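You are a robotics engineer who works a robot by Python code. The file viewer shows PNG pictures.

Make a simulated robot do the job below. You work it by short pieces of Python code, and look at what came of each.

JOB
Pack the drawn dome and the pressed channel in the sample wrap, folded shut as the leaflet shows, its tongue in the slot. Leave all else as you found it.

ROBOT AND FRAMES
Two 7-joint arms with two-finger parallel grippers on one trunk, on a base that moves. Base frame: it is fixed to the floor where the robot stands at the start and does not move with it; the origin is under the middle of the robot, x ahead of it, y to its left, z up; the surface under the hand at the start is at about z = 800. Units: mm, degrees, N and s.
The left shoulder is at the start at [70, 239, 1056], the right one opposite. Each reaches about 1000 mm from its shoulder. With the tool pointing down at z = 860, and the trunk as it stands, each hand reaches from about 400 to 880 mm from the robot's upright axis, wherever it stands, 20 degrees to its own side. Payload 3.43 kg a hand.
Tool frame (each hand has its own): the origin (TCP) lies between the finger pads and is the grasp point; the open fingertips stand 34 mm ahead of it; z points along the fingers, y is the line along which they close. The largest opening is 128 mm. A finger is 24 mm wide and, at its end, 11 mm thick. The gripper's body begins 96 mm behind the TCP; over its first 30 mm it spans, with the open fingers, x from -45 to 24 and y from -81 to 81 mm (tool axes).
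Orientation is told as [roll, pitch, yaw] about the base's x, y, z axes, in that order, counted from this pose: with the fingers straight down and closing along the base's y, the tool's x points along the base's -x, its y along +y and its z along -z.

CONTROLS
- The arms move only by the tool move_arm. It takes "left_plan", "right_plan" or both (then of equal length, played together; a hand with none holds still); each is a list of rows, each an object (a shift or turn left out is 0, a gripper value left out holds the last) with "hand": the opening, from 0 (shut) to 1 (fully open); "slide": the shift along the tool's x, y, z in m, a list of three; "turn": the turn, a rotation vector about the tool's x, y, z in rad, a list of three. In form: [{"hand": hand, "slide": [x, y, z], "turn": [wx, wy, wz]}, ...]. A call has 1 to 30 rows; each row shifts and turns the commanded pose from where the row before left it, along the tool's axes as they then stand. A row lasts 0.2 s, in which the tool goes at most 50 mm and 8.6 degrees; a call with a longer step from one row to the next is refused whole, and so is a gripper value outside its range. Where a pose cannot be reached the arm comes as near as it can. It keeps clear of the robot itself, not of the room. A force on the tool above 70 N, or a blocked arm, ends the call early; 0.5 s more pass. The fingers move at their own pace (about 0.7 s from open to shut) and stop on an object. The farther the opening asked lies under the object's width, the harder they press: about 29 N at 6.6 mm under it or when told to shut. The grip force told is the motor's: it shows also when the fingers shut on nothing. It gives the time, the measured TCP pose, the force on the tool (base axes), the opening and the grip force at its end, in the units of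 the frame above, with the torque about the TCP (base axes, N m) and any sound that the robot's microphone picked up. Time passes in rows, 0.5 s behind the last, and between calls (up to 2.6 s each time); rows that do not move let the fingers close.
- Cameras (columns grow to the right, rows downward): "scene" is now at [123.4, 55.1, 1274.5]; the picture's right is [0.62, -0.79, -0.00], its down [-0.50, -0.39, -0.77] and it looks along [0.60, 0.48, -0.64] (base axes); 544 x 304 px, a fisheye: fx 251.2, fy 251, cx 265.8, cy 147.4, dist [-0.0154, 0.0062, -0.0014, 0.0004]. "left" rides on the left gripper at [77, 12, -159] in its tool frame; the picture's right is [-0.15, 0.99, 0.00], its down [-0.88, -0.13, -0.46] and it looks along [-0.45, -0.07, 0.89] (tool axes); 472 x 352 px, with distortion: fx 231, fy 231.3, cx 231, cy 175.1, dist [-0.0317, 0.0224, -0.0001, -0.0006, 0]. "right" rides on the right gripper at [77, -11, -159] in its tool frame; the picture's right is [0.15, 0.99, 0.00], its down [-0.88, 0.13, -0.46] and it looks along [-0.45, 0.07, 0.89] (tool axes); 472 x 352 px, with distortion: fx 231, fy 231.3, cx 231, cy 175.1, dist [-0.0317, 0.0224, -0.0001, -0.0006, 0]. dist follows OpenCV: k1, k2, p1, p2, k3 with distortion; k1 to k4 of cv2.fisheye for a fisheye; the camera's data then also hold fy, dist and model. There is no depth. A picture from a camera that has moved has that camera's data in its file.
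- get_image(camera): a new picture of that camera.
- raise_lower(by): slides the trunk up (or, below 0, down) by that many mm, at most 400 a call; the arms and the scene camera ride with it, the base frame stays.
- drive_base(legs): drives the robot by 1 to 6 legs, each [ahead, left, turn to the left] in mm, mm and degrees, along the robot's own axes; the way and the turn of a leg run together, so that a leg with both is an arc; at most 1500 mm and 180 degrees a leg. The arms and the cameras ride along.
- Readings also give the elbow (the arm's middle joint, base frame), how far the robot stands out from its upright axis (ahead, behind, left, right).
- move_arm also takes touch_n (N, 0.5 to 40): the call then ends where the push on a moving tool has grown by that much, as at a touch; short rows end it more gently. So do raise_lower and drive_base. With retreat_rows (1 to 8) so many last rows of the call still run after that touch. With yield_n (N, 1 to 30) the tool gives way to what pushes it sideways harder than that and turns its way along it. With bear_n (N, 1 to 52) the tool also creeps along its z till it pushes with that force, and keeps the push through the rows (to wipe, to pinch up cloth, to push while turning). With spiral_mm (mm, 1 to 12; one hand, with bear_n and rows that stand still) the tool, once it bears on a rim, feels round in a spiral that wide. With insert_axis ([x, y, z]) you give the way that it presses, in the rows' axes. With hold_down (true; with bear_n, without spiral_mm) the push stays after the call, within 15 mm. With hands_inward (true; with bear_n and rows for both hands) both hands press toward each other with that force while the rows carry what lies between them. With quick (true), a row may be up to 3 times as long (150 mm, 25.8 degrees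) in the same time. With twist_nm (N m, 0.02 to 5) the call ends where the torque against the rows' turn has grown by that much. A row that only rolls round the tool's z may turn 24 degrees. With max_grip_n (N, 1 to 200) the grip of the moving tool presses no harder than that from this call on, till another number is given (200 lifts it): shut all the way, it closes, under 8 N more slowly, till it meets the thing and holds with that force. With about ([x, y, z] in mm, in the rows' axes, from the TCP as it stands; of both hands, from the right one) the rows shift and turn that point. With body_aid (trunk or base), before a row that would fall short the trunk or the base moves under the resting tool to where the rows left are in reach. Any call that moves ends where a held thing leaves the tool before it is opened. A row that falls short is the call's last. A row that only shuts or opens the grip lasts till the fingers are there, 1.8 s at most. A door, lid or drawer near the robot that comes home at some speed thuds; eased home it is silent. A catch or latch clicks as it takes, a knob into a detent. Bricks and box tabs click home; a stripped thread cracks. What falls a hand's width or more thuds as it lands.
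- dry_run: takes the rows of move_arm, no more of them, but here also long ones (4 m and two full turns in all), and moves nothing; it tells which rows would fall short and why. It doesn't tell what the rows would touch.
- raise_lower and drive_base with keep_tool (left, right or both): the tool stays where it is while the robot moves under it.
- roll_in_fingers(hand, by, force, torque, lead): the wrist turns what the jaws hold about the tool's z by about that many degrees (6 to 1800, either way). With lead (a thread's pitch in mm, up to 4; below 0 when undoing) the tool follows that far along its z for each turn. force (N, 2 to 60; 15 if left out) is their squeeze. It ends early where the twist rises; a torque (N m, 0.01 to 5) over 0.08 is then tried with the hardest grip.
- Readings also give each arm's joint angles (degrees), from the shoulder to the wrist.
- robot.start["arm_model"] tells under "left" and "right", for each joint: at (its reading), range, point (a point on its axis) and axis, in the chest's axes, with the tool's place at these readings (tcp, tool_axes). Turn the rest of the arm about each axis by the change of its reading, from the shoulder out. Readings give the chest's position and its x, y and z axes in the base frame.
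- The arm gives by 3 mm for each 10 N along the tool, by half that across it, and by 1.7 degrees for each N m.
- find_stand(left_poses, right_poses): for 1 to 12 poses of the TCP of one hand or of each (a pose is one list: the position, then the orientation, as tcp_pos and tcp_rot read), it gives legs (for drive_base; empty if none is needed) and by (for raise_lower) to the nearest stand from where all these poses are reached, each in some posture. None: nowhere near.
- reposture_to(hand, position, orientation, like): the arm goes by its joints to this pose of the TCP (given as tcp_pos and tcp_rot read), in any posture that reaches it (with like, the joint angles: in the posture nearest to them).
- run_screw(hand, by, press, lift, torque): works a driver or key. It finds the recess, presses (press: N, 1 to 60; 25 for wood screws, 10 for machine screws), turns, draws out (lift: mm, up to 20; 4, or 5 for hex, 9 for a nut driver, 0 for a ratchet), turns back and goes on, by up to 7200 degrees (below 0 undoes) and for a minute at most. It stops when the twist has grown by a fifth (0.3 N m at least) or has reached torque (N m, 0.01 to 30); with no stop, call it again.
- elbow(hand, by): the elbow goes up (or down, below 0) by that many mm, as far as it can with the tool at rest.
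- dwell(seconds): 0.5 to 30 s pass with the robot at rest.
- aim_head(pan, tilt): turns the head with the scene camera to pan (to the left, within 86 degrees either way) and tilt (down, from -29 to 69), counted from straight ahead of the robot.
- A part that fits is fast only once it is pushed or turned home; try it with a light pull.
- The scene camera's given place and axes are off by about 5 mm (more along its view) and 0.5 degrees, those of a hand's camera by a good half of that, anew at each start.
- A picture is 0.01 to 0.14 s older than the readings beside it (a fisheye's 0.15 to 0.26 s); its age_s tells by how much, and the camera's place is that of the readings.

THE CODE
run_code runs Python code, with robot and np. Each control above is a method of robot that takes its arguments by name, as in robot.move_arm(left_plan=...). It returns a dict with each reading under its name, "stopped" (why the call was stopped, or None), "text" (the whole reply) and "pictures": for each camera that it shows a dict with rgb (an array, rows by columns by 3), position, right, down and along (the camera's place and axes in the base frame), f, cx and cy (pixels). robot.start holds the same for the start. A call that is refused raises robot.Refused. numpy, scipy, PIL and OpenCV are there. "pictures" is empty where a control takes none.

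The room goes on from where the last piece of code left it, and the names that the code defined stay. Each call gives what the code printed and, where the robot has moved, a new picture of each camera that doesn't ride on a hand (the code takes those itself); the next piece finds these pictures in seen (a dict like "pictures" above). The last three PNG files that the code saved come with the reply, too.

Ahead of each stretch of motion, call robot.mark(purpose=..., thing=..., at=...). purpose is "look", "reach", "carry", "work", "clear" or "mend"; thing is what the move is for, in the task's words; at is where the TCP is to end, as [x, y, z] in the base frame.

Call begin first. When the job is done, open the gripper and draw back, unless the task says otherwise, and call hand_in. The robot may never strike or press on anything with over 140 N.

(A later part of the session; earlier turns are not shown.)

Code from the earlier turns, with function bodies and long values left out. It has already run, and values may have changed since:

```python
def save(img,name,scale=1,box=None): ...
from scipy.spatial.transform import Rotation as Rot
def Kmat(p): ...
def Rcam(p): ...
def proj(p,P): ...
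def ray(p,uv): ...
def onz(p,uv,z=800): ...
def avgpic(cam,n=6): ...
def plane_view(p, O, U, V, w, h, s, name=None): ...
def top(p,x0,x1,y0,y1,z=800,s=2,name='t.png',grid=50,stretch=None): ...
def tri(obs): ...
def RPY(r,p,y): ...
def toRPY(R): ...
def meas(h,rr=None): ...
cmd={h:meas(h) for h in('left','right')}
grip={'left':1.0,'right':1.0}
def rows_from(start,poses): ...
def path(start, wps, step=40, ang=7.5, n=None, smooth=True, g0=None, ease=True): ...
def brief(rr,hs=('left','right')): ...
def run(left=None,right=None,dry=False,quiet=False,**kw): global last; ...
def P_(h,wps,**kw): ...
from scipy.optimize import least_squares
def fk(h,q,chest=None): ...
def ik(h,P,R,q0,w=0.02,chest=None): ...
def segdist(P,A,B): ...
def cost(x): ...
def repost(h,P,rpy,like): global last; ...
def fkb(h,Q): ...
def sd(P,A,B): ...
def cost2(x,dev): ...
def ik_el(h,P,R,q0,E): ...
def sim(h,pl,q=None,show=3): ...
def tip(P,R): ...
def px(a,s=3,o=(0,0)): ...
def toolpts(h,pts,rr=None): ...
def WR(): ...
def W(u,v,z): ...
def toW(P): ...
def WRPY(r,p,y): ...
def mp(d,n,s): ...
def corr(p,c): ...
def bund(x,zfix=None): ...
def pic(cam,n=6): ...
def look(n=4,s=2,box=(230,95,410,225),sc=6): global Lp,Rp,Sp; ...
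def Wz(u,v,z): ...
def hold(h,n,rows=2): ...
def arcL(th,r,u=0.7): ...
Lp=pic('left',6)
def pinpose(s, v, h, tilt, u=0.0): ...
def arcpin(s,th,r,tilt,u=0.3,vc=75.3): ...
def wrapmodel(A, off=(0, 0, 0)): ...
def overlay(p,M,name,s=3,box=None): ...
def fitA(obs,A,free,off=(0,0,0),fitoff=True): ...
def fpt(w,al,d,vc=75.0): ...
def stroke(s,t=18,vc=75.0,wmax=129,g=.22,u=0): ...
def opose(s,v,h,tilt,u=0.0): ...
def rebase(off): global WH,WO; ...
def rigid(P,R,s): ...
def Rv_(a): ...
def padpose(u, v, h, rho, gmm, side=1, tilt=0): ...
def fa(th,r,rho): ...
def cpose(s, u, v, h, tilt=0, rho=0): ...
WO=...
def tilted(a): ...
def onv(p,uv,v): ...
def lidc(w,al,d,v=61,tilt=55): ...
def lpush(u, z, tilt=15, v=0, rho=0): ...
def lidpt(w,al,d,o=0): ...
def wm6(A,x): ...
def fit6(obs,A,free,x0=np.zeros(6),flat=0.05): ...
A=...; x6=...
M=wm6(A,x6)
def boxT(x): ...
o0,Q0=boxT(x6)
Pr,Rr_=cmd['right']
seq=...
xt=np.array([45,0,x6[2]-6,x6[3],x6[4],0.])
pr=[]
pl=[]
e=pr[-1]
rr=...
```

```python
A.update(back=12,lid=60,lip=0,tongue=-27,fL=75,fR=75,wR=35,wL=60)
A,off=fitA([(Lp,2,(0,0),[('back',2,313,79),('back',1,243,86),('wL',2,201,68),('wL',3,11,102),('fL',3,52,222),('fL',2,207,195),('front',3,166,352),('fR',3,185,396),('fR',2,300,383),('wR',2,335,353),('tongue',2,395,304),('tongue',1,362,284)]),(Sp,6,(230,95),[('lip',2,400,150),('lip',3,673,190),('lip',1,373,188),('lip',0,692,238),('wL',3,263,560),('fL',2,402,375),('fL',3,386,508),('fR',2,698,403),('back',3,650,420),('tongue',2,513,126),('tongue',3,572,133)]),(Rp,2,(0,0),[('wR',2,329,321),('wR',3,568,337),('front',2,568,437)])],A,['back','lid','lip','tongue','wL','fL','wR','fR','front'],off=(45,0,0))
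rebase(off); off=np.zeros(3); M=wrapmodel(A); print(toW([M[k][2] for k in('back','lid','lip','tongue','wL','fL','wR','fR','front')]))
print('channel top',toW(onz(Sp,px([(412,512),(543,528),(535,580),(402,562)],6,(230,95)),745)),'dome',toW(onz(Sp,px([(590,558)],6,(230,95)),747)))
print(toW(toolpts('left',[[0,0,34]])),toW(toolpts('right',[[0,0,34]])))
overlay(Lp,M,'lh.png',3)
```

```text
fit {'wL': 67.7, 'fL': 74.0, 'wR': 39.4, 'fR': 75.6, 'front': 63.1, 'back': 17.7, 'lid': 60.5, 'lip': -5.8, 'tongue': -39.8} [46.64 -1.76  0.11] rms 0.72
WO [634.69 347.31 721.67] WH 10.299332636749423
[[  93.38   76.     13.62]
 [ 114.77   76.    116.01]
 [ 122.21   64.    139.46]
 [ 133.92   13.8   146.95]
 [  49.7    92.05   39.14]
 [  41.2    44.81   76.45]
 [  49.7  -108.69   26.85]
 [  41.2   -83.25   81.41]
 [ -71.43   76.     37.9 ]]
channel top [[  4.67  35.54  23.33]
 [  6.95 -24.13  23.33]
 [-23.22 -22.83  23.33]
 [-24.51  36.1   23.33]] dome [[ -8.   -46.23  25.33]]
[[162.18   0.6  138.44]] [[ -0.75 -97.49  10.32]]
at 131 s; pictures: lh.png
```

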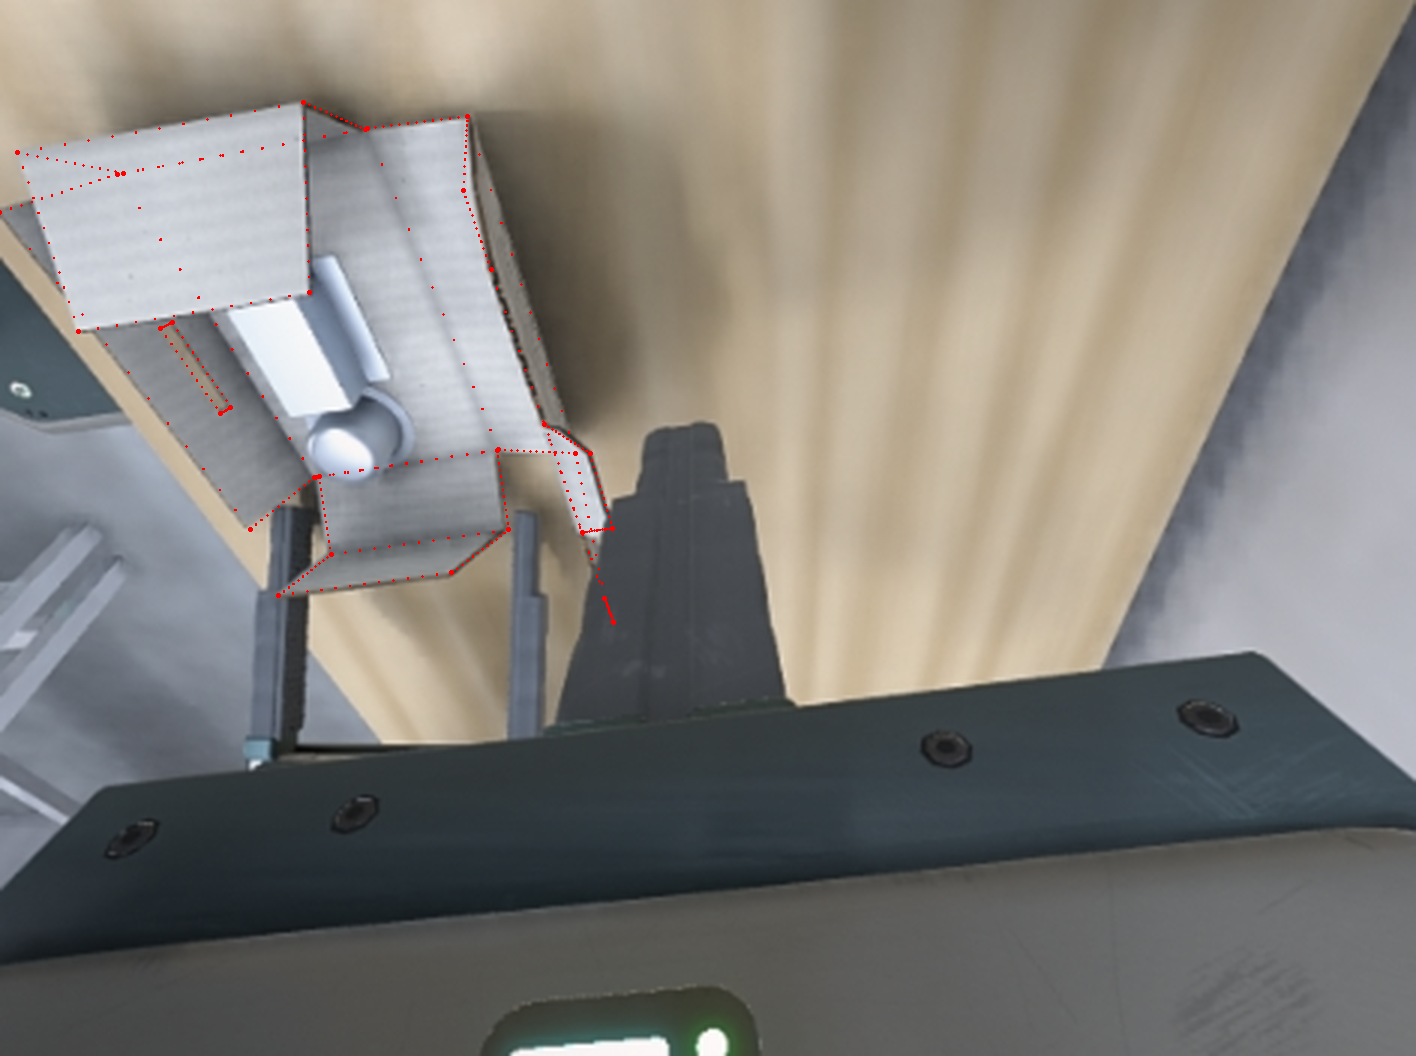

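```python
grip['left']=0.;grip['right']=.88
pl=P_('left',[lpush(148,172,14,2,2),lpush(90,172,13,6,10),lpush(20,110,11,12,22),lpush(-9,55,10,19,30),lpush(-9,30,10,20,30)],n=14)
pr=P_('right',[pinpose(-1,122,22,45,-3)+(.88,),pinpose(-1,127,21,45)+(.88,)],n=8)
pr+=[pr[-1][:2]+(g,) for g in(.88,.7,.5,.3,.3,.3)]
robot.mark(purpose='mend',thing='right side wall of the sample wrap',at=list(map(float,pinpose(-1,62,33.5,45)[0])))
push=[pinpose(-1,v,z,45)+(.3,) for v,z in[(118,20),(107,21),(97,28),(87,33.5),(76,36),(68,35),(62,33.5)]]
rr=run(left=pl,right=pr+push,dry=True)
if 'every row' in rr['text']:
    rr=run(left=pl,right=pr)
    rr=hold('left',18,rows=3)
    if not rr['stopped']:
        rr=run(right=push+[push[-1]]*3); brief(rr,['left'])
    look(box=(230,95,410,225))
```

```text
every row is in reach
t 134.9 stopped: None
  left [611.9, 369.1, 784.5] [30.5, -8.4, -84.9] F [-1.0, 0.5, -0.1] T [0.01, -0.01, -0.02] w 0.0 22.3 err [-2.21 -0.8  -0.2 ] q [76.4, 26.8, -86.4, 126.1, 47.4, -89.4, 5.5]
  right [664.9, 191.2, 756.3] [-0.5, -45.3, 100.6] F [-0.2, 0.1, -0.2] T [0.02, -0.02, 0.02] w 38.1 0.1 err [ 1.69  0.85 -0.46] q [62.7, 51.1, -71.3, 102.1, 107.2, -58.9, -53.1]
  > left joints allow a turn about the tool's z of: [230.0, -200.0]
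  > right joints allow a turn about the tool's z of: [260.0, -120.0]
t 135.7 stopped: None
  left [610.9, 370.0, 779.1] [31.0, -8.4, -85.0] F [0.3, 0.5, 15.9] T [0.1, -0.11, -0.01] w 0.0 22.8 err [-3.21  0.1  -5.6 ] q [75.6, 26.9, -86.9, 126.1, 45.9, -89.1, 5.6]
  > left_mean force: [0.16, 0.15, 7.36]
  > right_mean force: [-0.37, -0.11, 0.15]
  > left joints allow a turn about the tool's z of: [230.0, -200.0]
t 137.8 stopped: None
  right [652.3, 253.7, 767.5] [-0.6, -45.3, 100.6] F [0.0, -2.3, -0.6] T [-0.04, -0.05, -0.06] w 38.1 0.0 err [ 0.71 -0.6  -1.76] q [65.4, 45.3, -73.6, 104.2, 102.0, -56.6, -43.6]
  > left_mean force: [-0.53, 1.15, 17.45]
  > right_mean force: [0.19, -1.79, 0.06]
  > right joints allow a turn about the tool's z of: [260.0, -130.0]
t 137.8 stopped: None
  left [610.8, 370.0, 778.9] [31.1, -8.3, -85.0] F [-0.4, 1.2, 17.2] T [0.15, -0.14, 0.01] w 0.0 23.3 err [-0.1  0.  -0.2] q [75.6, 26.8, -86.9, 126.1, 45.8, -89.2, 5.6]
  > left_mean force: [-0.53, 1.15, 17.45]
  > right_mean force: [0.19, -1.79, 0.06]
  > right joints allow a turn about the tool's z of: [260.0, -130.0]
at 138 s; pictures: scene, lh.png, rh.png, s.png
```

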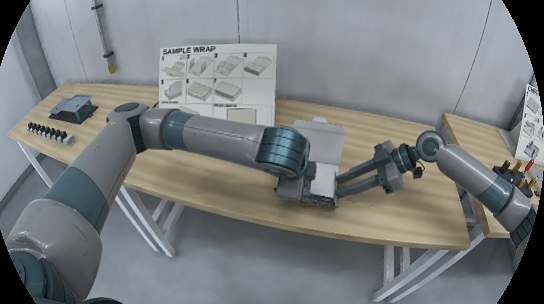

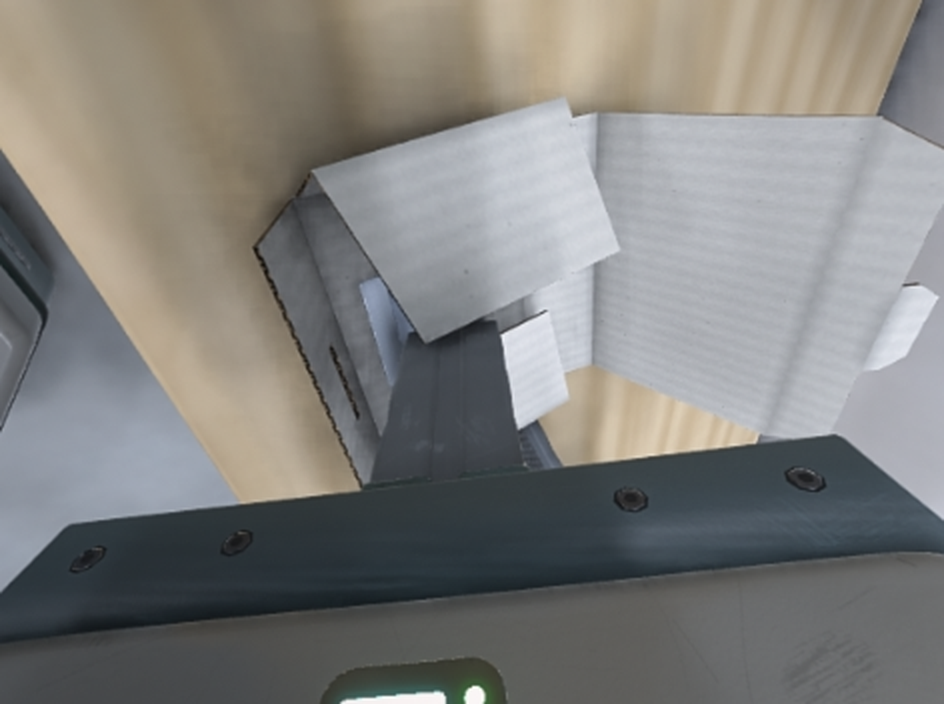

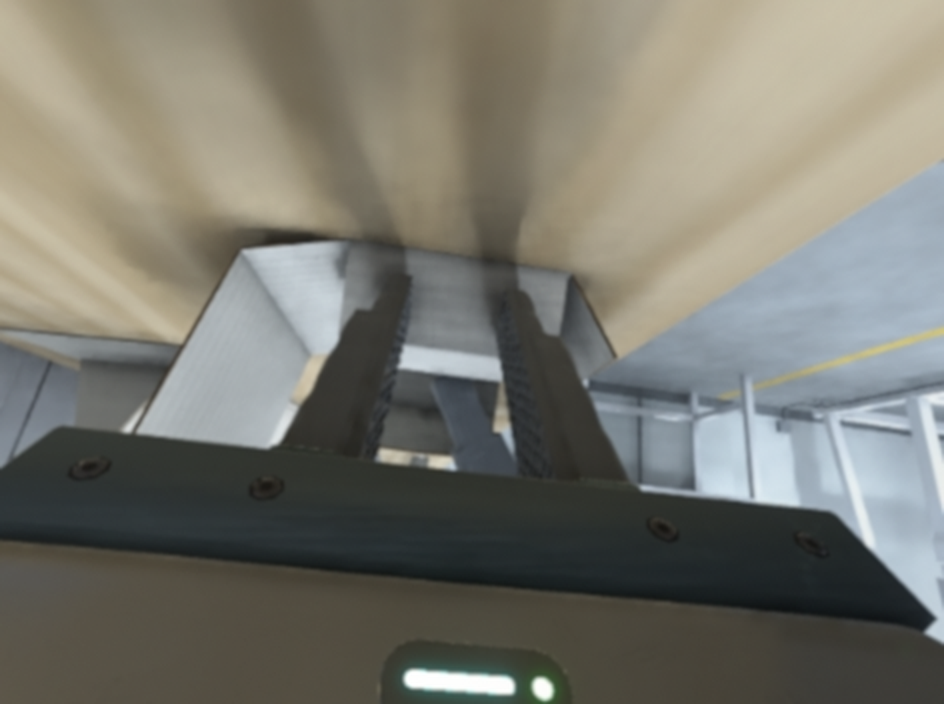

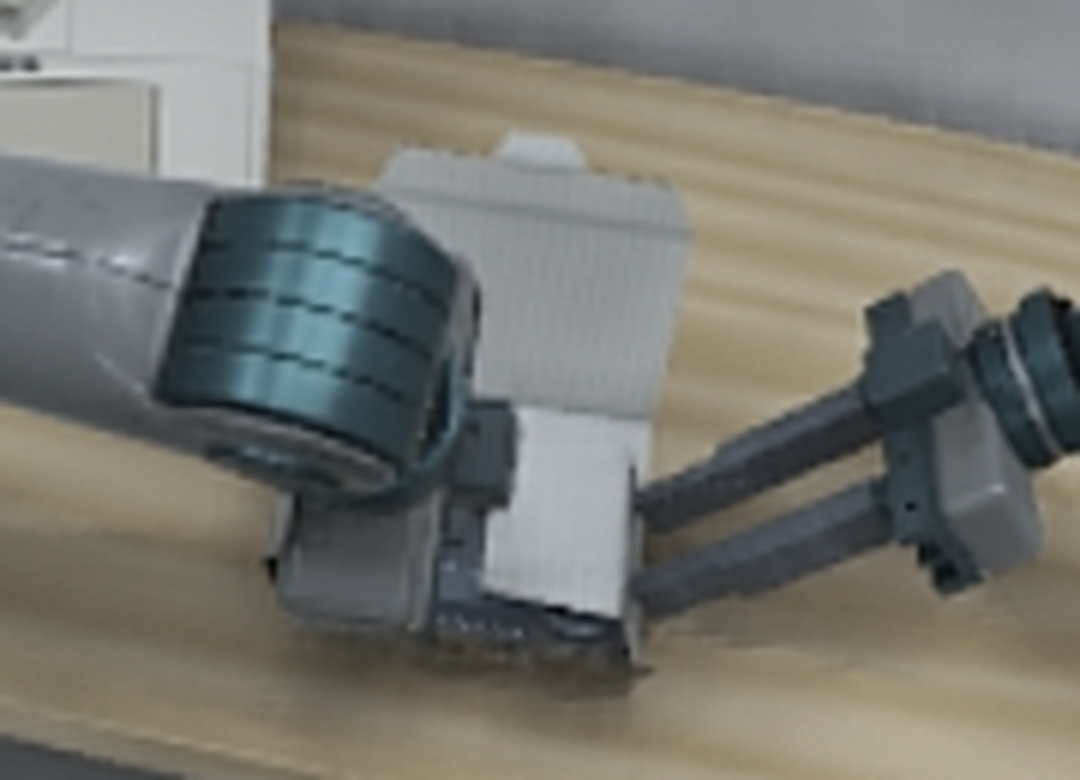

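```python
A,off=fitA([(Lp,2,(0,0),[('back',2,598,113),('back',3,593,365),('lip',1,881,116),('tongue',2,938,297),('tongue',3,906,356),('tongue',1,905,284),('wL',2,565,97),('wL',3,312,171),('fL',3,426,343),('fL',2,620,249),('front',2,254,248)]),(Sp,6,(230,95),[('lip',2,400,150),('lip',3,673,188),('lip',0,692,236),('back',3,650,420)]),(Rp,2,(0,0),[('back',3,243,249),('front',3,618,358)])],A,['back','lid','lip','tongue','wL','fL','front'])
rebase(off); off=np.zeros(3)
def lidpose(s,w,al,d,v,tilt,o=0):
    u,z=lidpt(w,al,d,o); return cpose(s,u,v,z,tilt,al-90)
w0,a0=A['back'],A['back']+A['lid']
grip['right']=.3
pr=[pinpose(-1,v,z,45)+(.3,) for v,z in[(70,35),(85,35),(104,36)]]
pr+=path(pr[-1][:2],[cpose(-1,40,-122,60,43,-4)+(.25,),lidpose(-1,w0,a0,108,-105,40)+(.22,),lidpose(-1,w0,a0,106,-85,40)+(.22,),lidpose(-1,w0,a0,98,-40,40)+(.2,)],n=10,g0=.3)
robot.mark(purpose='reach',thing='lid of the sample wrap',at=list(map(float,pr[-1][0])))
arc=[lidpose(-1,w,a,98,-40,40)+(0.,) for w,a in[(w0+3,a0+1),(30,a0+4),(42,86),(54,90),(66,94),(77,97),(86,99),(92,100)]]
rr=run(right=pr+arc,dry=True)
if 'every row' in rr['text']:
    rr=run(right=pr); look(box=(230,95,410,225))
```

```text
fit {'wL': 67.2, 'fL': 74.9, 'wR': 39.4, 'fR': 75.6, 'front': 61.7, 'back': 14.2, 'lid': 64.1, 'lip': -1.8, 'tongue': -47.2} [-0.61  0.89 -0.47] rms 0.73
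WO [633.93 348.08 721.67] WH 9.83086157037448
every row is in reach
t 142.0 stopped: None
  right [763.5, 306.1, 853.9] [14.6, -39.0, 90.9] F [0.2, 0.5, 0.3] T [-0.02, 0.0, -0.04] w 25.4 0.2 err [ 1.47 -1.4  -0.26] q [79.7, 26.7, -73.5, 70.1, 113.9, -78.8, -47.0]
  > right joints allow a turn about the tool's z of: [240.0, -120.0]
at 142 s; pictures: scene, lh.png, rh.png, s.png
```

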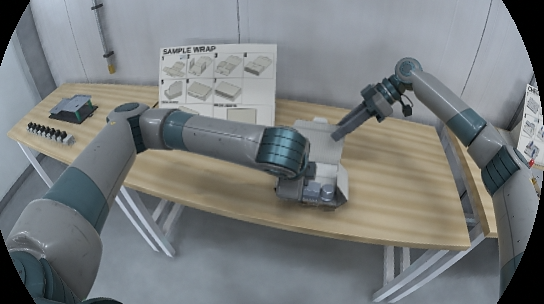

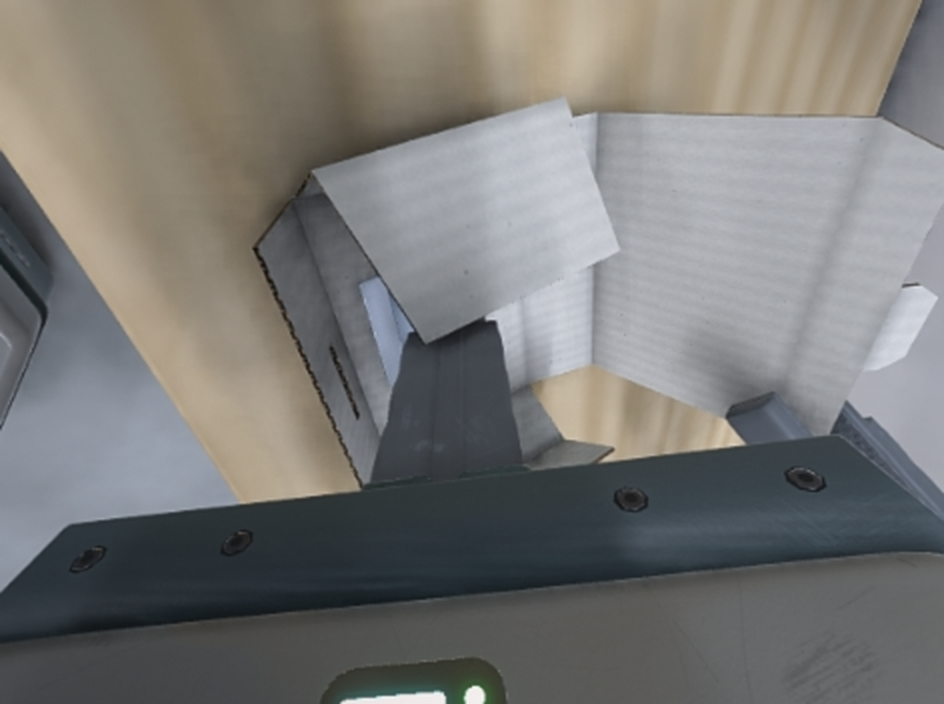

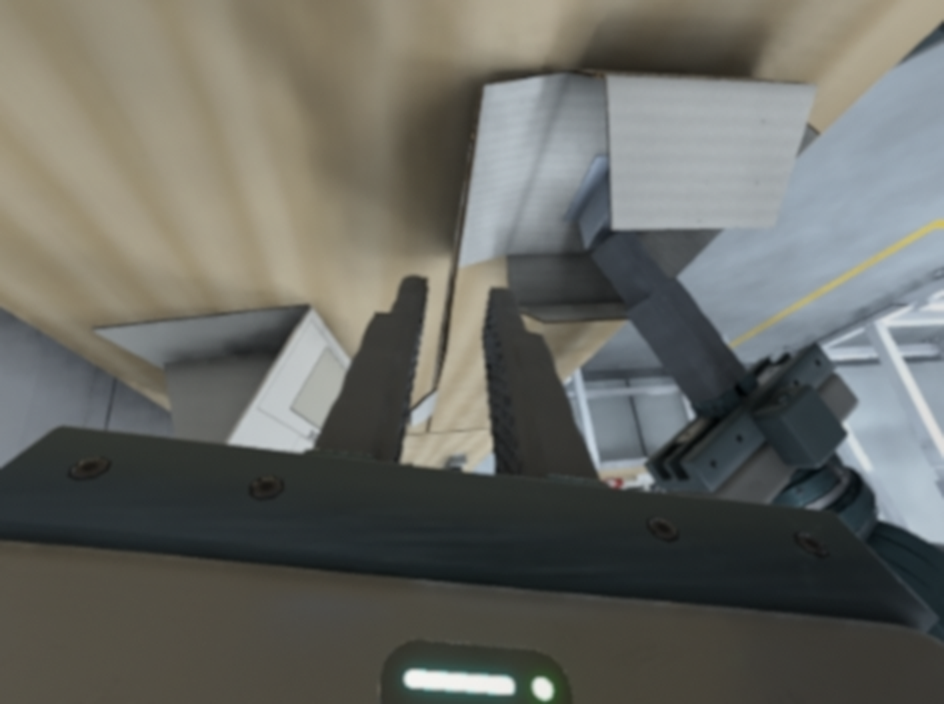

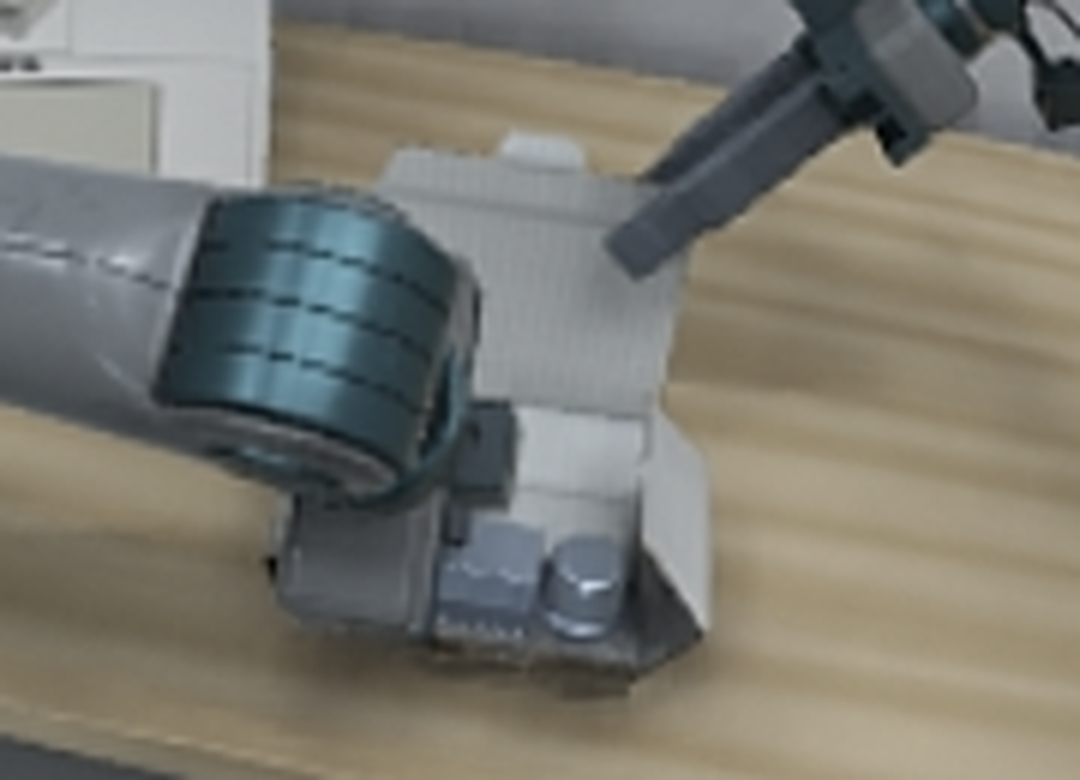

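```python
A.update(wR=58)
A,off=fitA([(Lp,2,(0,0),[('back',2,598,113),('back',3,593,365),('lip',1,881,116),('tongue',2,938,297),('tongue',3,906,356),('tongue',1,905,284),('wL',2,565,97),('wL',3,312,171),('fL',3,426,343),('fL',2,620,249),('front',2,254,248),('fR',2,614,449),('wR',2,564,440)]),(Sp,6,(230,95),[('lip',2,400,150),('wR',3,708,635)]),(Rp,2,(0,0),[('back',3,483,85),('back',2,460,266),('back',1,507,255),('wR',2,606,73),('wR',3,815,86),('fR',2,610,229),('fR',3,776,227),('lip',2,436,390)])],A,['back','lid','lip','tongue','wL','fL','front','wR','fR'])
rebase(off); off=np.zeros(3)
w0,a0=A['back'],A['back']+A['lid']
t=toW(cmd['right'][0]+34*cmd['right'][1][:,2])+[0,0,1.47]; h=np.array(lidpt(w0,a0,0)); dv=np.array([np.cos(np.radians(a0)),np.sin(np.radians(a0))])
dg=float((t[[0,2]]-h)@dv); vg=t[1]; print(dg,vg,(t[[0,2]]-h)@[dv[1],-dv[0]])
arc=[lidpose(-1,w,a,dg,vg,40)+(0.,) for w,a in[(w0,a0),(w0+3,a0+1),(29,a0+4),(41,86),(53,90),(60,92),(60,92)]]
robot.mark(purpose='work',thing='back wall of the sample wrap (fold up)',at=list(map(float,lidpose(-1,92,100,dg,vg,40)[0])))
rr=run(right=[arc[0][:2]+(.12,)]+arc); brief(rr,['left'])
```

```text
fit {'wL': 66.4, 'fL': 75.5, 'wR': 55.9, 'fR': 75.1, 'front': 60.3, 'back': 13.8, 'lid': 58.3, 'lip': 25.7, 'tongue': -45.7} [ 1.02 -1.62  0.29] rms 3.13
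WO [635.21 346.66 721.67] WH 10.125689191406652
97.31716151837674 -38.96206348984454 -11.910728171952686
Traceback (most recent call last):
  File "code75", line 10, in <module>
    rr=run(right=[arc[0][:2]+(.12,)]+arc); brief(rr,['left'])
  File "code7", line 55, in run
    rr=robot.move_arm(**{k+'_plan':rows_from(cmd[k],v[i:i+30]) for k,v in pl.items()},**kw)
Refused: row 5 steps farther than a row can; nothing moved
at 142 s; pictures: scene
```

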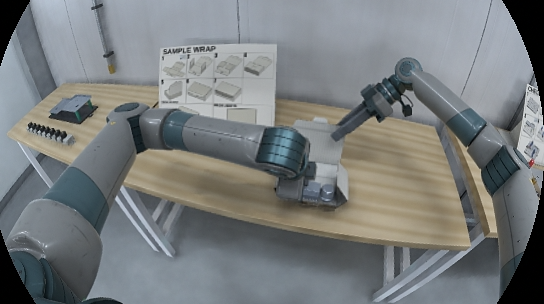

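```python
A,off=fitA([(Lp,2,(0,0),[('back',2,598,113),('back',3,593,365),('lip',1,881,116),('tongue',2,938,297),('tongue',3,906,356),('tongue',1,905,284),('wL',2,565,97),('wL',3,312,171),('fL',3,426,343),('fL',2,620,249),('front',2,254,248),('fR',2,614,449),('wR',2,564,440)]),(Sp,6,(230,95),[('lip',2,400,150),('wR',3,708,635)]),(Rp,2,(0,0),[('back',3,483,85),('back',2,460,266),('back',1,507,255),('wR',2,606,73),('wR',3,815,86),('fR',2,610,229),('fR',3,776,227)])],A,['back','lid','lip','tongue','wL','fL','front','wR','fR'])
rebase(off); off=np.zeros(3)
w0,a0=A['back'],A['back']+A['lid']
t=toW(cmd['right'][0]+34*cmd['right'][1][:,2])+[0,0,1.47]; h=np.array(lidpt(w0,a0,0)); dv=np.array([np.cos(np.radians(a0)),np.sin(np.radians(a0))])
dg=float((t[[0,2]]-h)@dv); vg=t[1]; no=(t[[0,2]]-h)@[dv[1],-dv[0]]; print(dg,vg,no)
overlay(Rp,wrapmodel(A),'rh.png',3)
if abs(no)<6:
    arc=[lidpose(-1,w,a,dg,vg,40)+(0.,) for w,a in[(w0,a0),(w0+3,a0+1),(29,a0+4),(41,86),(53,90),(60,92),(60,92)]]
    rr=run(right=[arc[0][:2]+(.12,)]+arc); brief(rr,['left'])
```

```text
fit {'wL': 67.1, 'fL': 75.0, 'wR': 55.3, 'fR': 75.4, 'front': 60.6, 'back': 15.4, 'lid': 61.9, 'lip': 2.9, 'tongue': -47.2} [-0.03  0.54  0.03] rms 1.0
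WO [635.09 347.19 721.67] WH 10.155501581213914
96.88621709461913 -39.564923518078515 -2.4600863974336042
t 144.0 stopped: None
  right [712.8, 298.3, 882.1] [-3.4, -40.1, 102.4] F [0.1, 0.3, -6.0] T [0.05, -0.06, -0.18] w 1.0 29.3 err [-0.85 -0.56 -1.25] q [80.6, 36.2, -73.9, 94.2, 104.7, -66.8, -38.4]
  > right joints allow a turn about the tool's z of: [250.0, -130.0]
t 144.0 stopped: None
  left [611.1, 370.3, 778.9] [31.0, -8.5, -85.0] F [-1.0, 0.5, 17.0] T [0.13, -0.13, 0.01] w 0.0 22.6 err [ 0.2  0.3 -0.2] q [75.8, 26.8, -86.8, 126.2, 46.0, -89.3, 5.7]
  > right joints allow a turn about the tool's z of: [250.0, -130.0]
at 144 s; pictures: scene, rh.png
```

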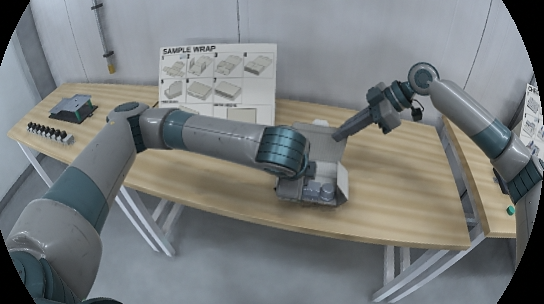

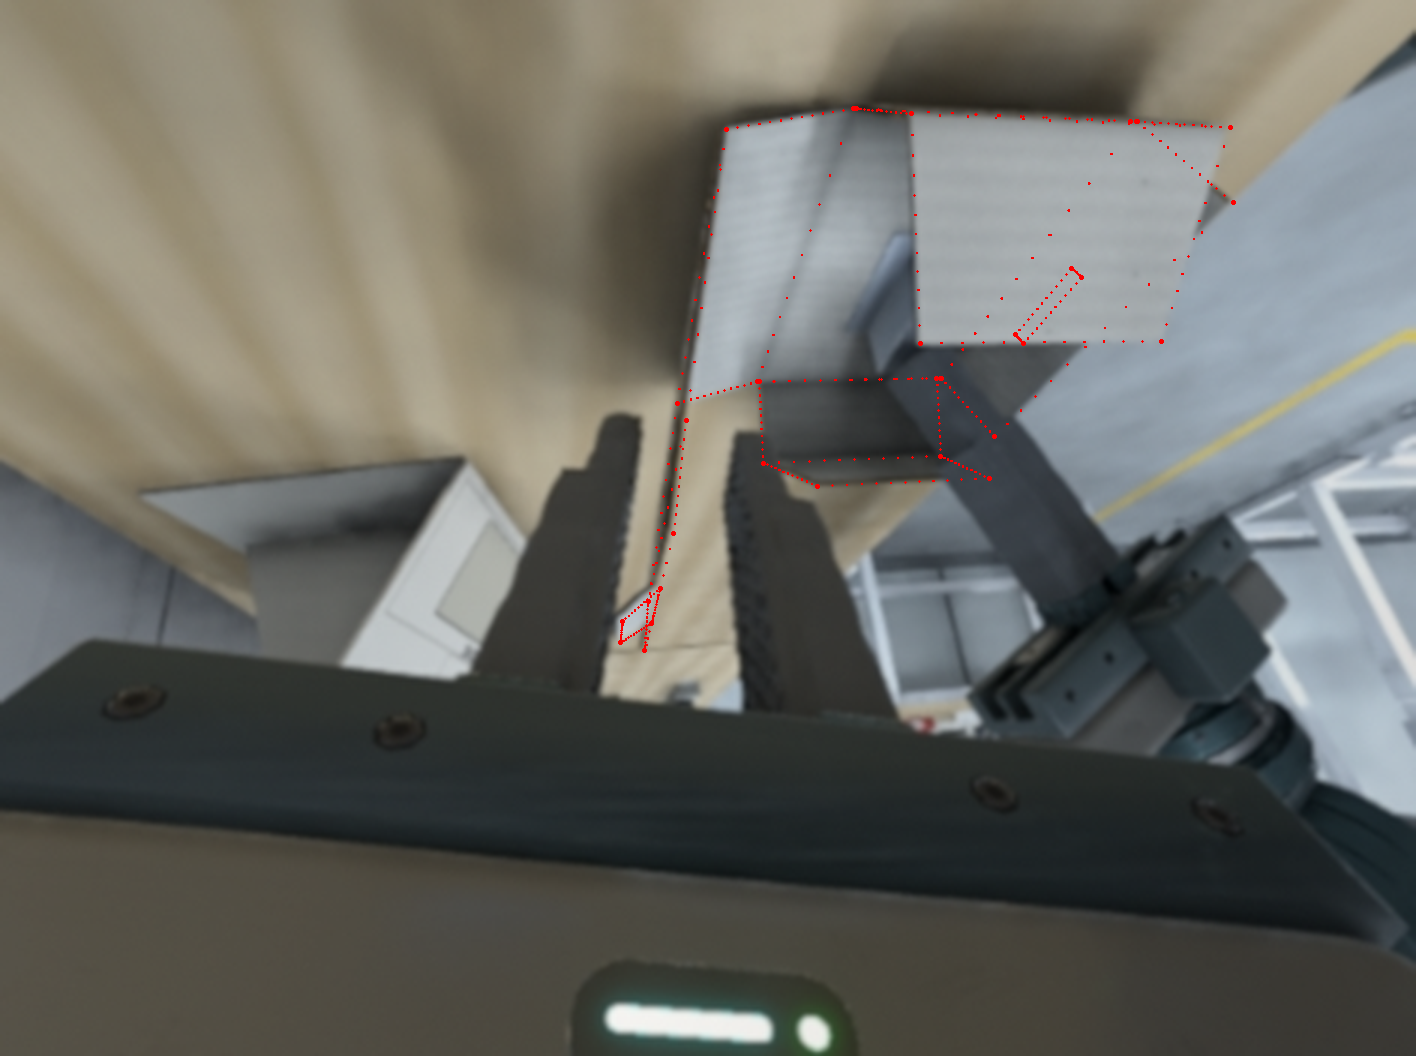

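```python
look(box=(230,95,410,225))
```

```text
at 144 s; pictures: lh.png, rh.png, s.png
```

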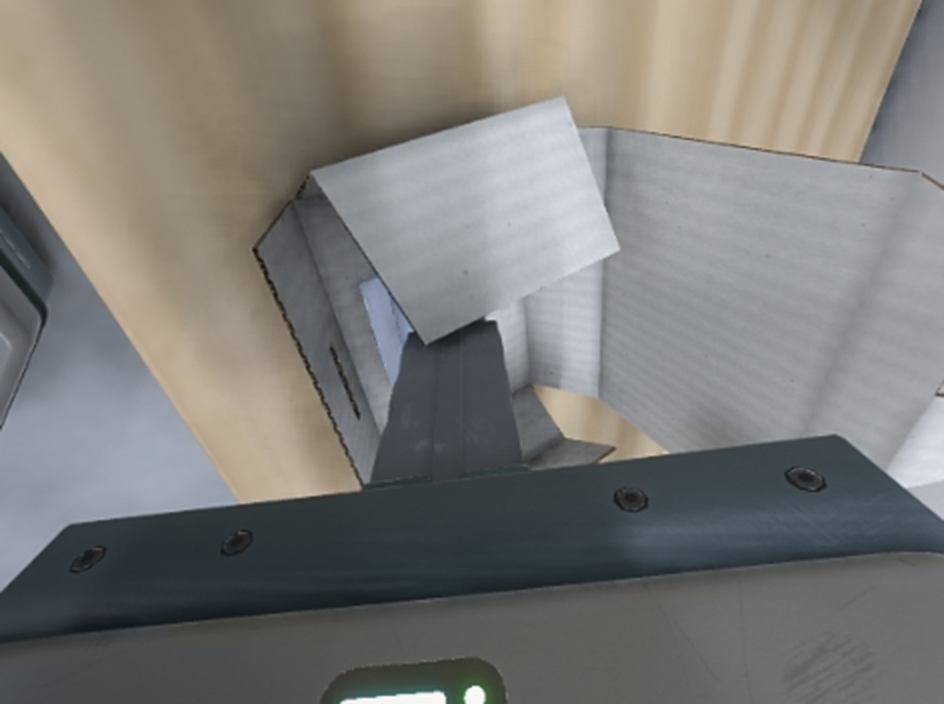

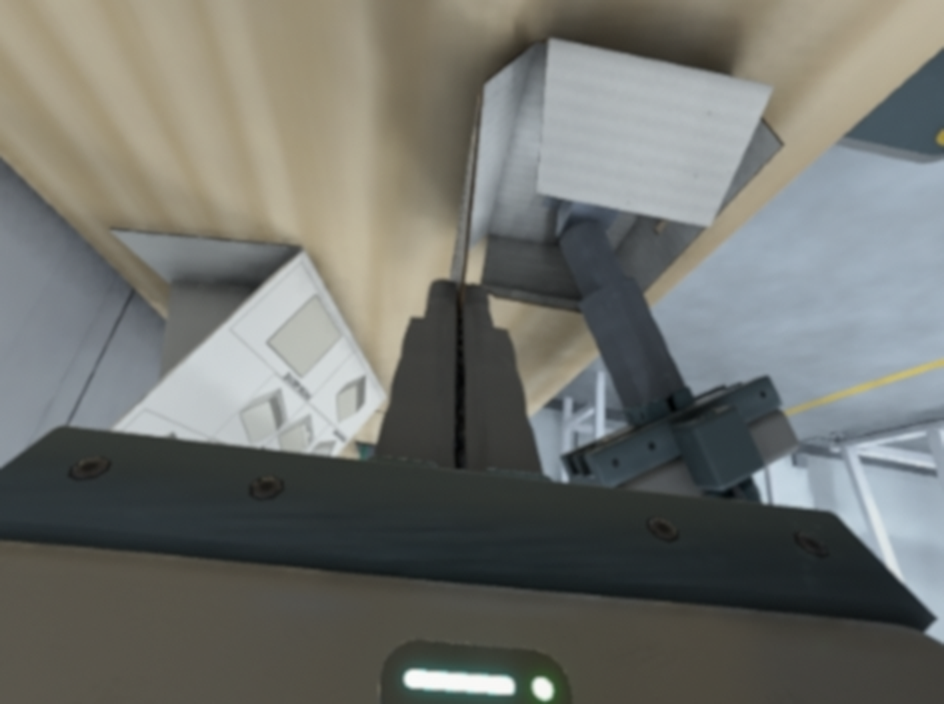

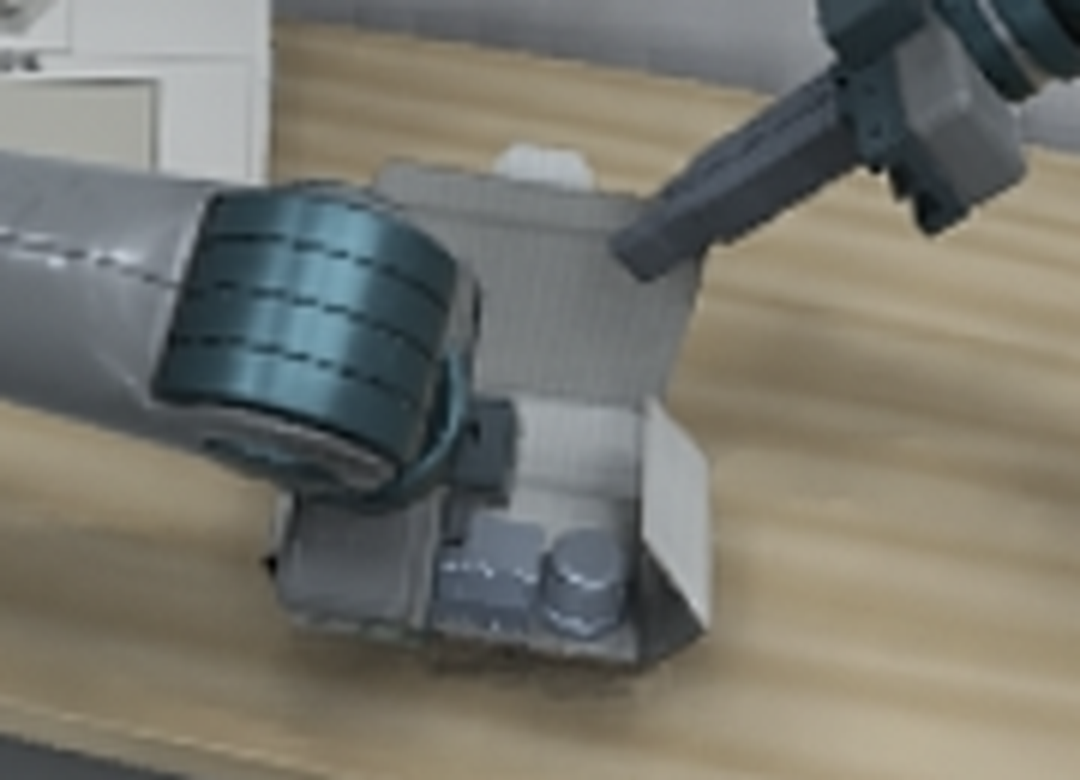

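```python
print(cmd['right'][0],meas('right')[0],dg,vg)
dg2=dg-1.5
wp=[lidpose(-1,w,a,dg2,vg,40) for w,a in((68,94),(77,97),(86,99),(92,100))]
robot.mark(purpose='work',thing='back wall of the sample wrap',at=[float(x) for x in wp[-1][0]])
run(right=P_('right',wp,n=5))
look()
```

```text
[713.65 298.86 883.35] [712.8 298.3 882.1] 96.88621709461913 -39.564923518078515
t 145.4 stopped: None
  right [674.6, 291.1, 885.7] [-14.2, -39.1, 109.2] F [1.4, 4.1, -3.3] T [-0.2, -0.28, -0.24] w 1.1 29.5 err [ 1.07 -0.57 -0.36] q [79.8, 41.4, -74.2, 108.4, 95.0, -60.6, -31.2]
  > right joints allow a turn about the tool's z of: [200.0, -140.0]
at 145 s; pictures: scene, lh.png, rh.png, s.png
```

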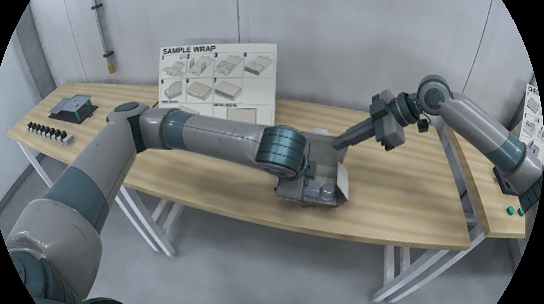

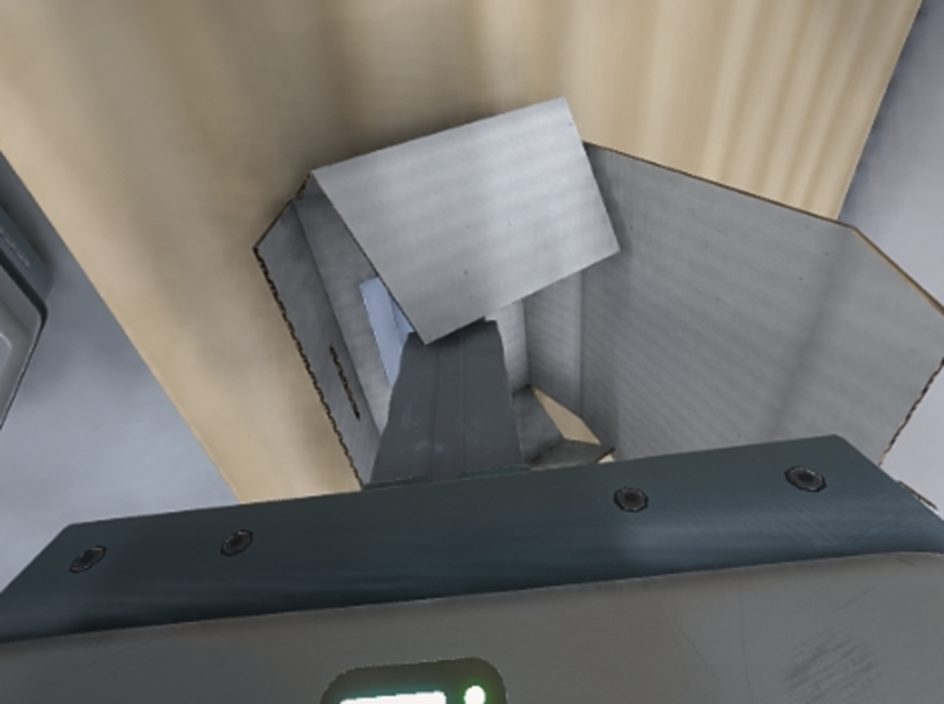

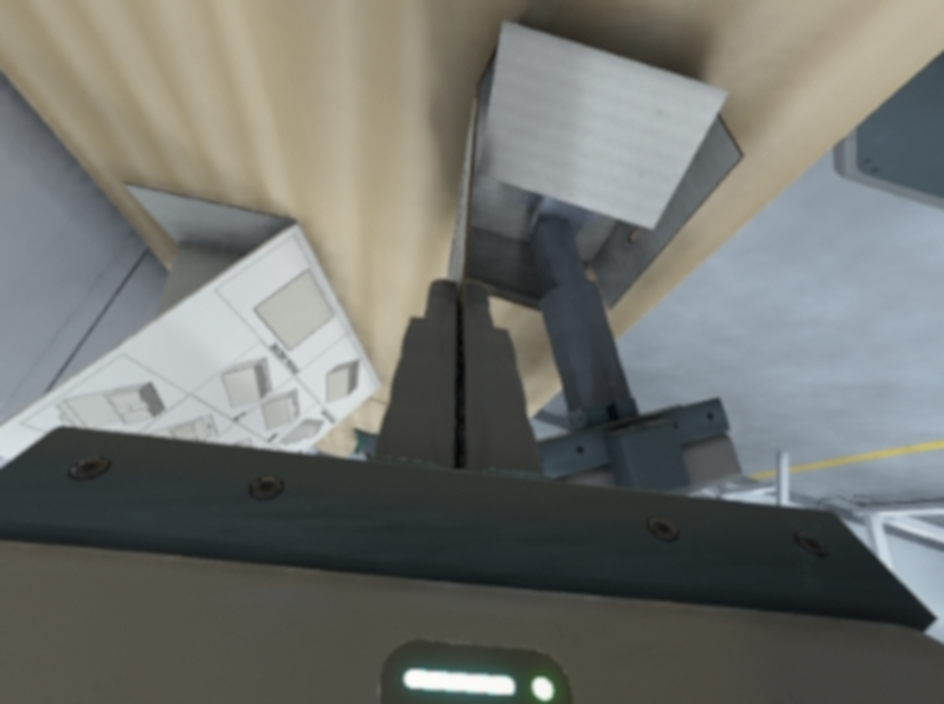

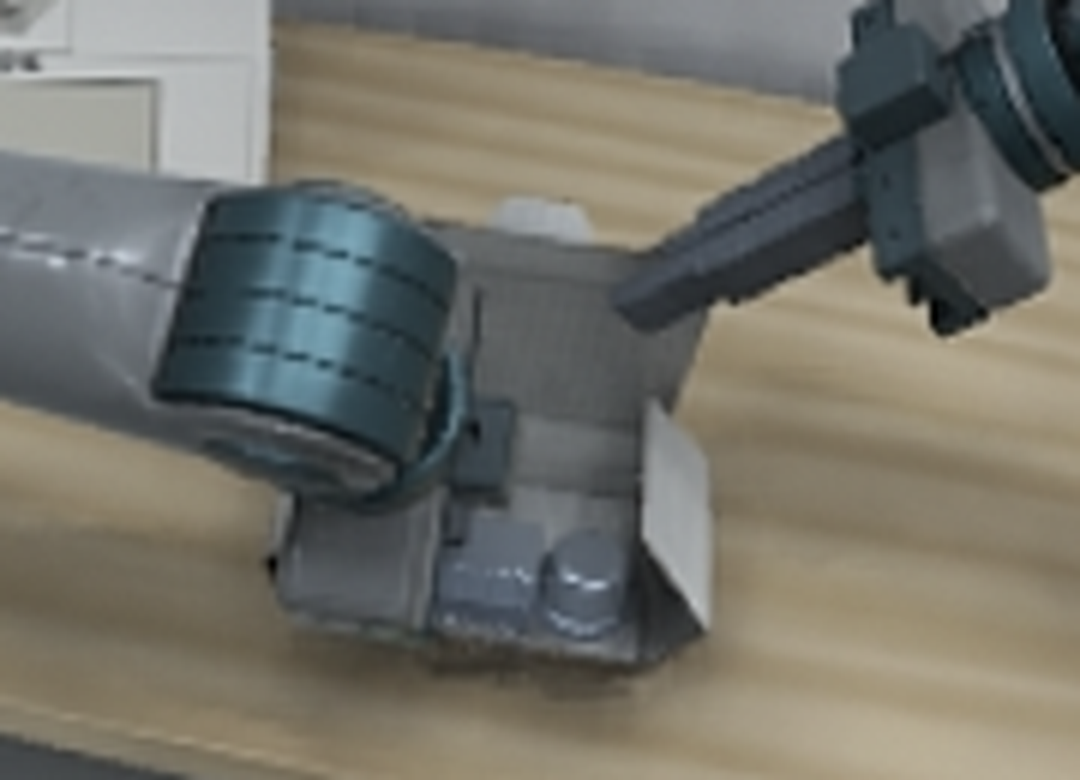

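```python
A=dict(wL=67,fL=75,wR=55,fR=75,front=61,back=90,lid=10,lip=0,tongue=-47)
M=wrapmodel(A)
overlay(Lp,M,'o1.png',2);overlay(Rp,M,'o2.png',2);overlay(Sp,M,'o3.png',6,(230,95,410,225))
```

```text
at 145 s; pictures: o1.png, o2.png, o3.png
```

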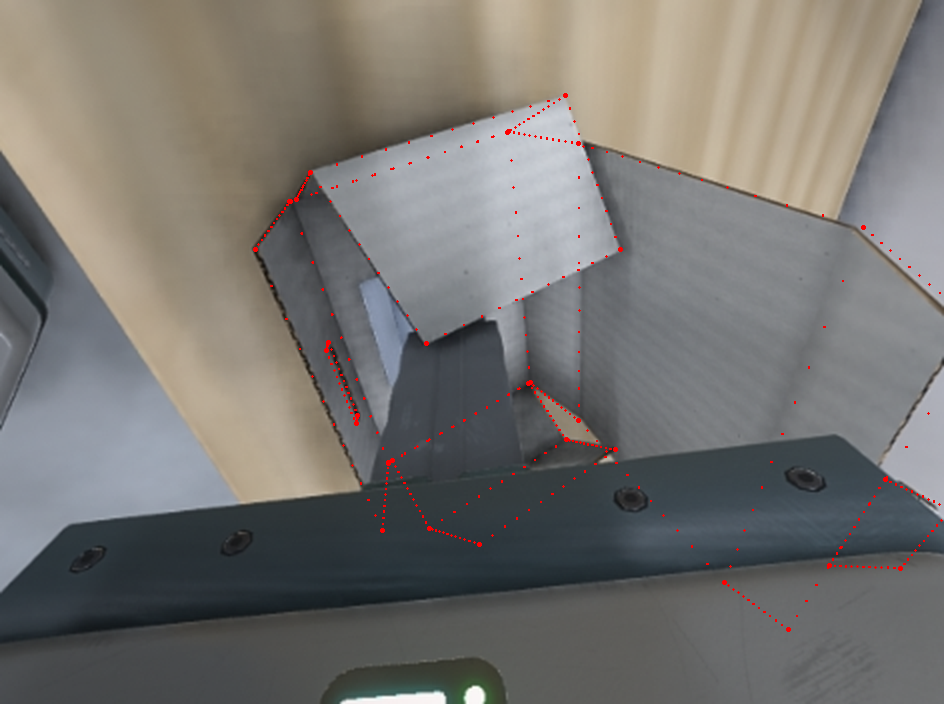

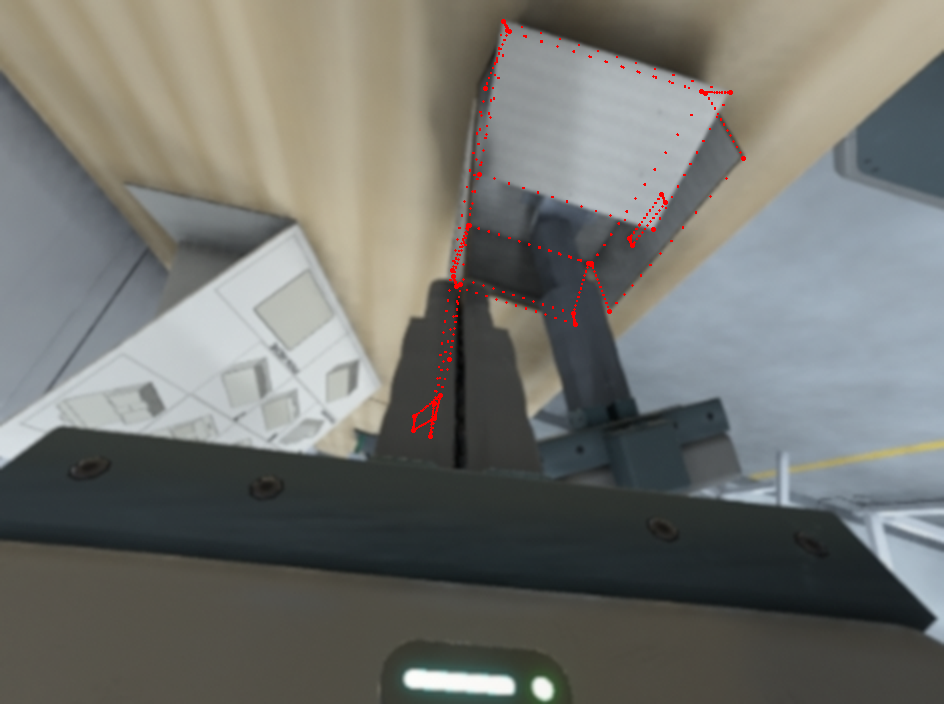

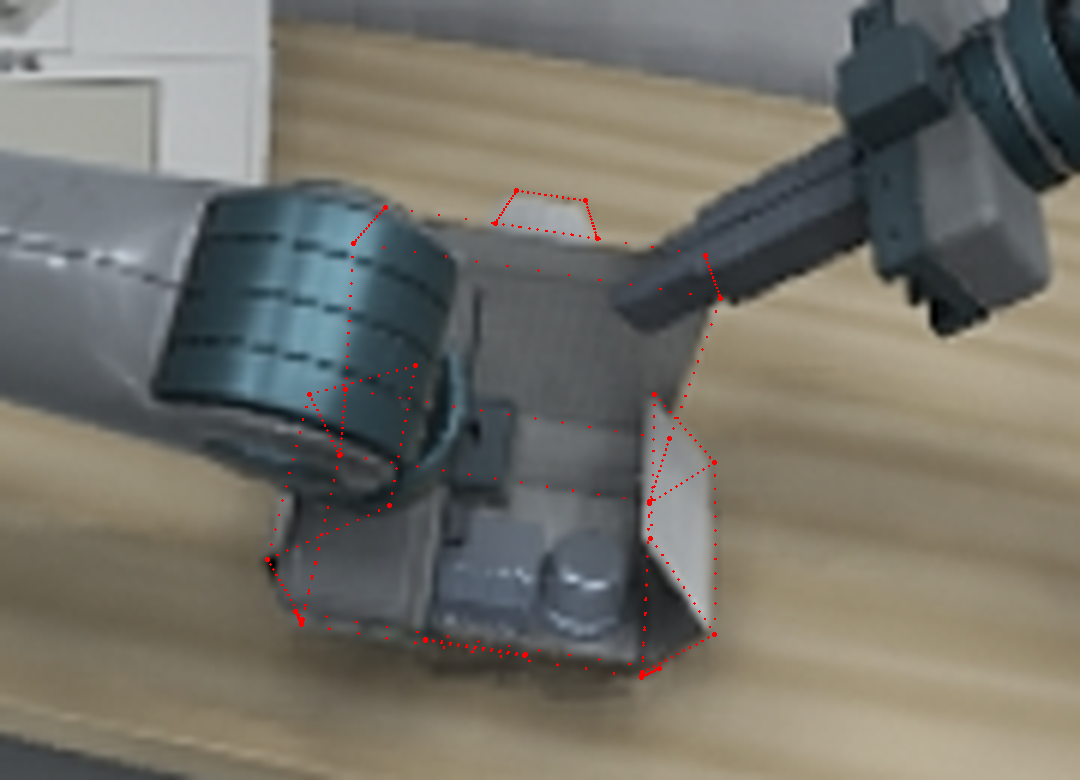

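```python
wp=[lidpose(-1,w,a,dg2-0.5,vg,40) for w,a in((82,98),(71,95),(60,92),(50,90))]
robot.mark(purpose='work',thing='back wall and lid of the sample wrap',at=[float(x) for x in wp[-1][0]])
run(right=[(cmd['right'][0],cmd['right'][1],None)]*5+P_('right',wp,n=5))
cmd['left']=(meas('left')[0]-[0,0,7.5],cmd['left'][1])
G=lambda mm:mm/128.
wl=[cpose(1,-3,16,55,10,27)+(0,),cpose(1,-8,8,105,11,20)+(0,),cpose(1,25,4,183,14,6)+(G(8),),cpose(1,75,2,198,15,-4)+(G(16),),cpose(1,116,0,190,15,-10)+(G(16),)]
pl=P_('left',wl)
rr=run(left=pl,dry=True)
```

```text
t 147.8 stopped: None
  right [724.7, 299.4, 876.3] [-0.7, -40.3, 100.5] F [-0.2, 2.7, 0.1] T [-0.02, -0.1, -0.13] w 1.1 28.8 err [ 0.53 -1.35 -0.65] q [79.8, 34.6, -72.9, 90.2, 106.1, -68.9, -40.1]
  > right joints allow a turn about the tool's z of: [240.0, -130.0]
every row is in reach
at 148 s; pictures: scene
```

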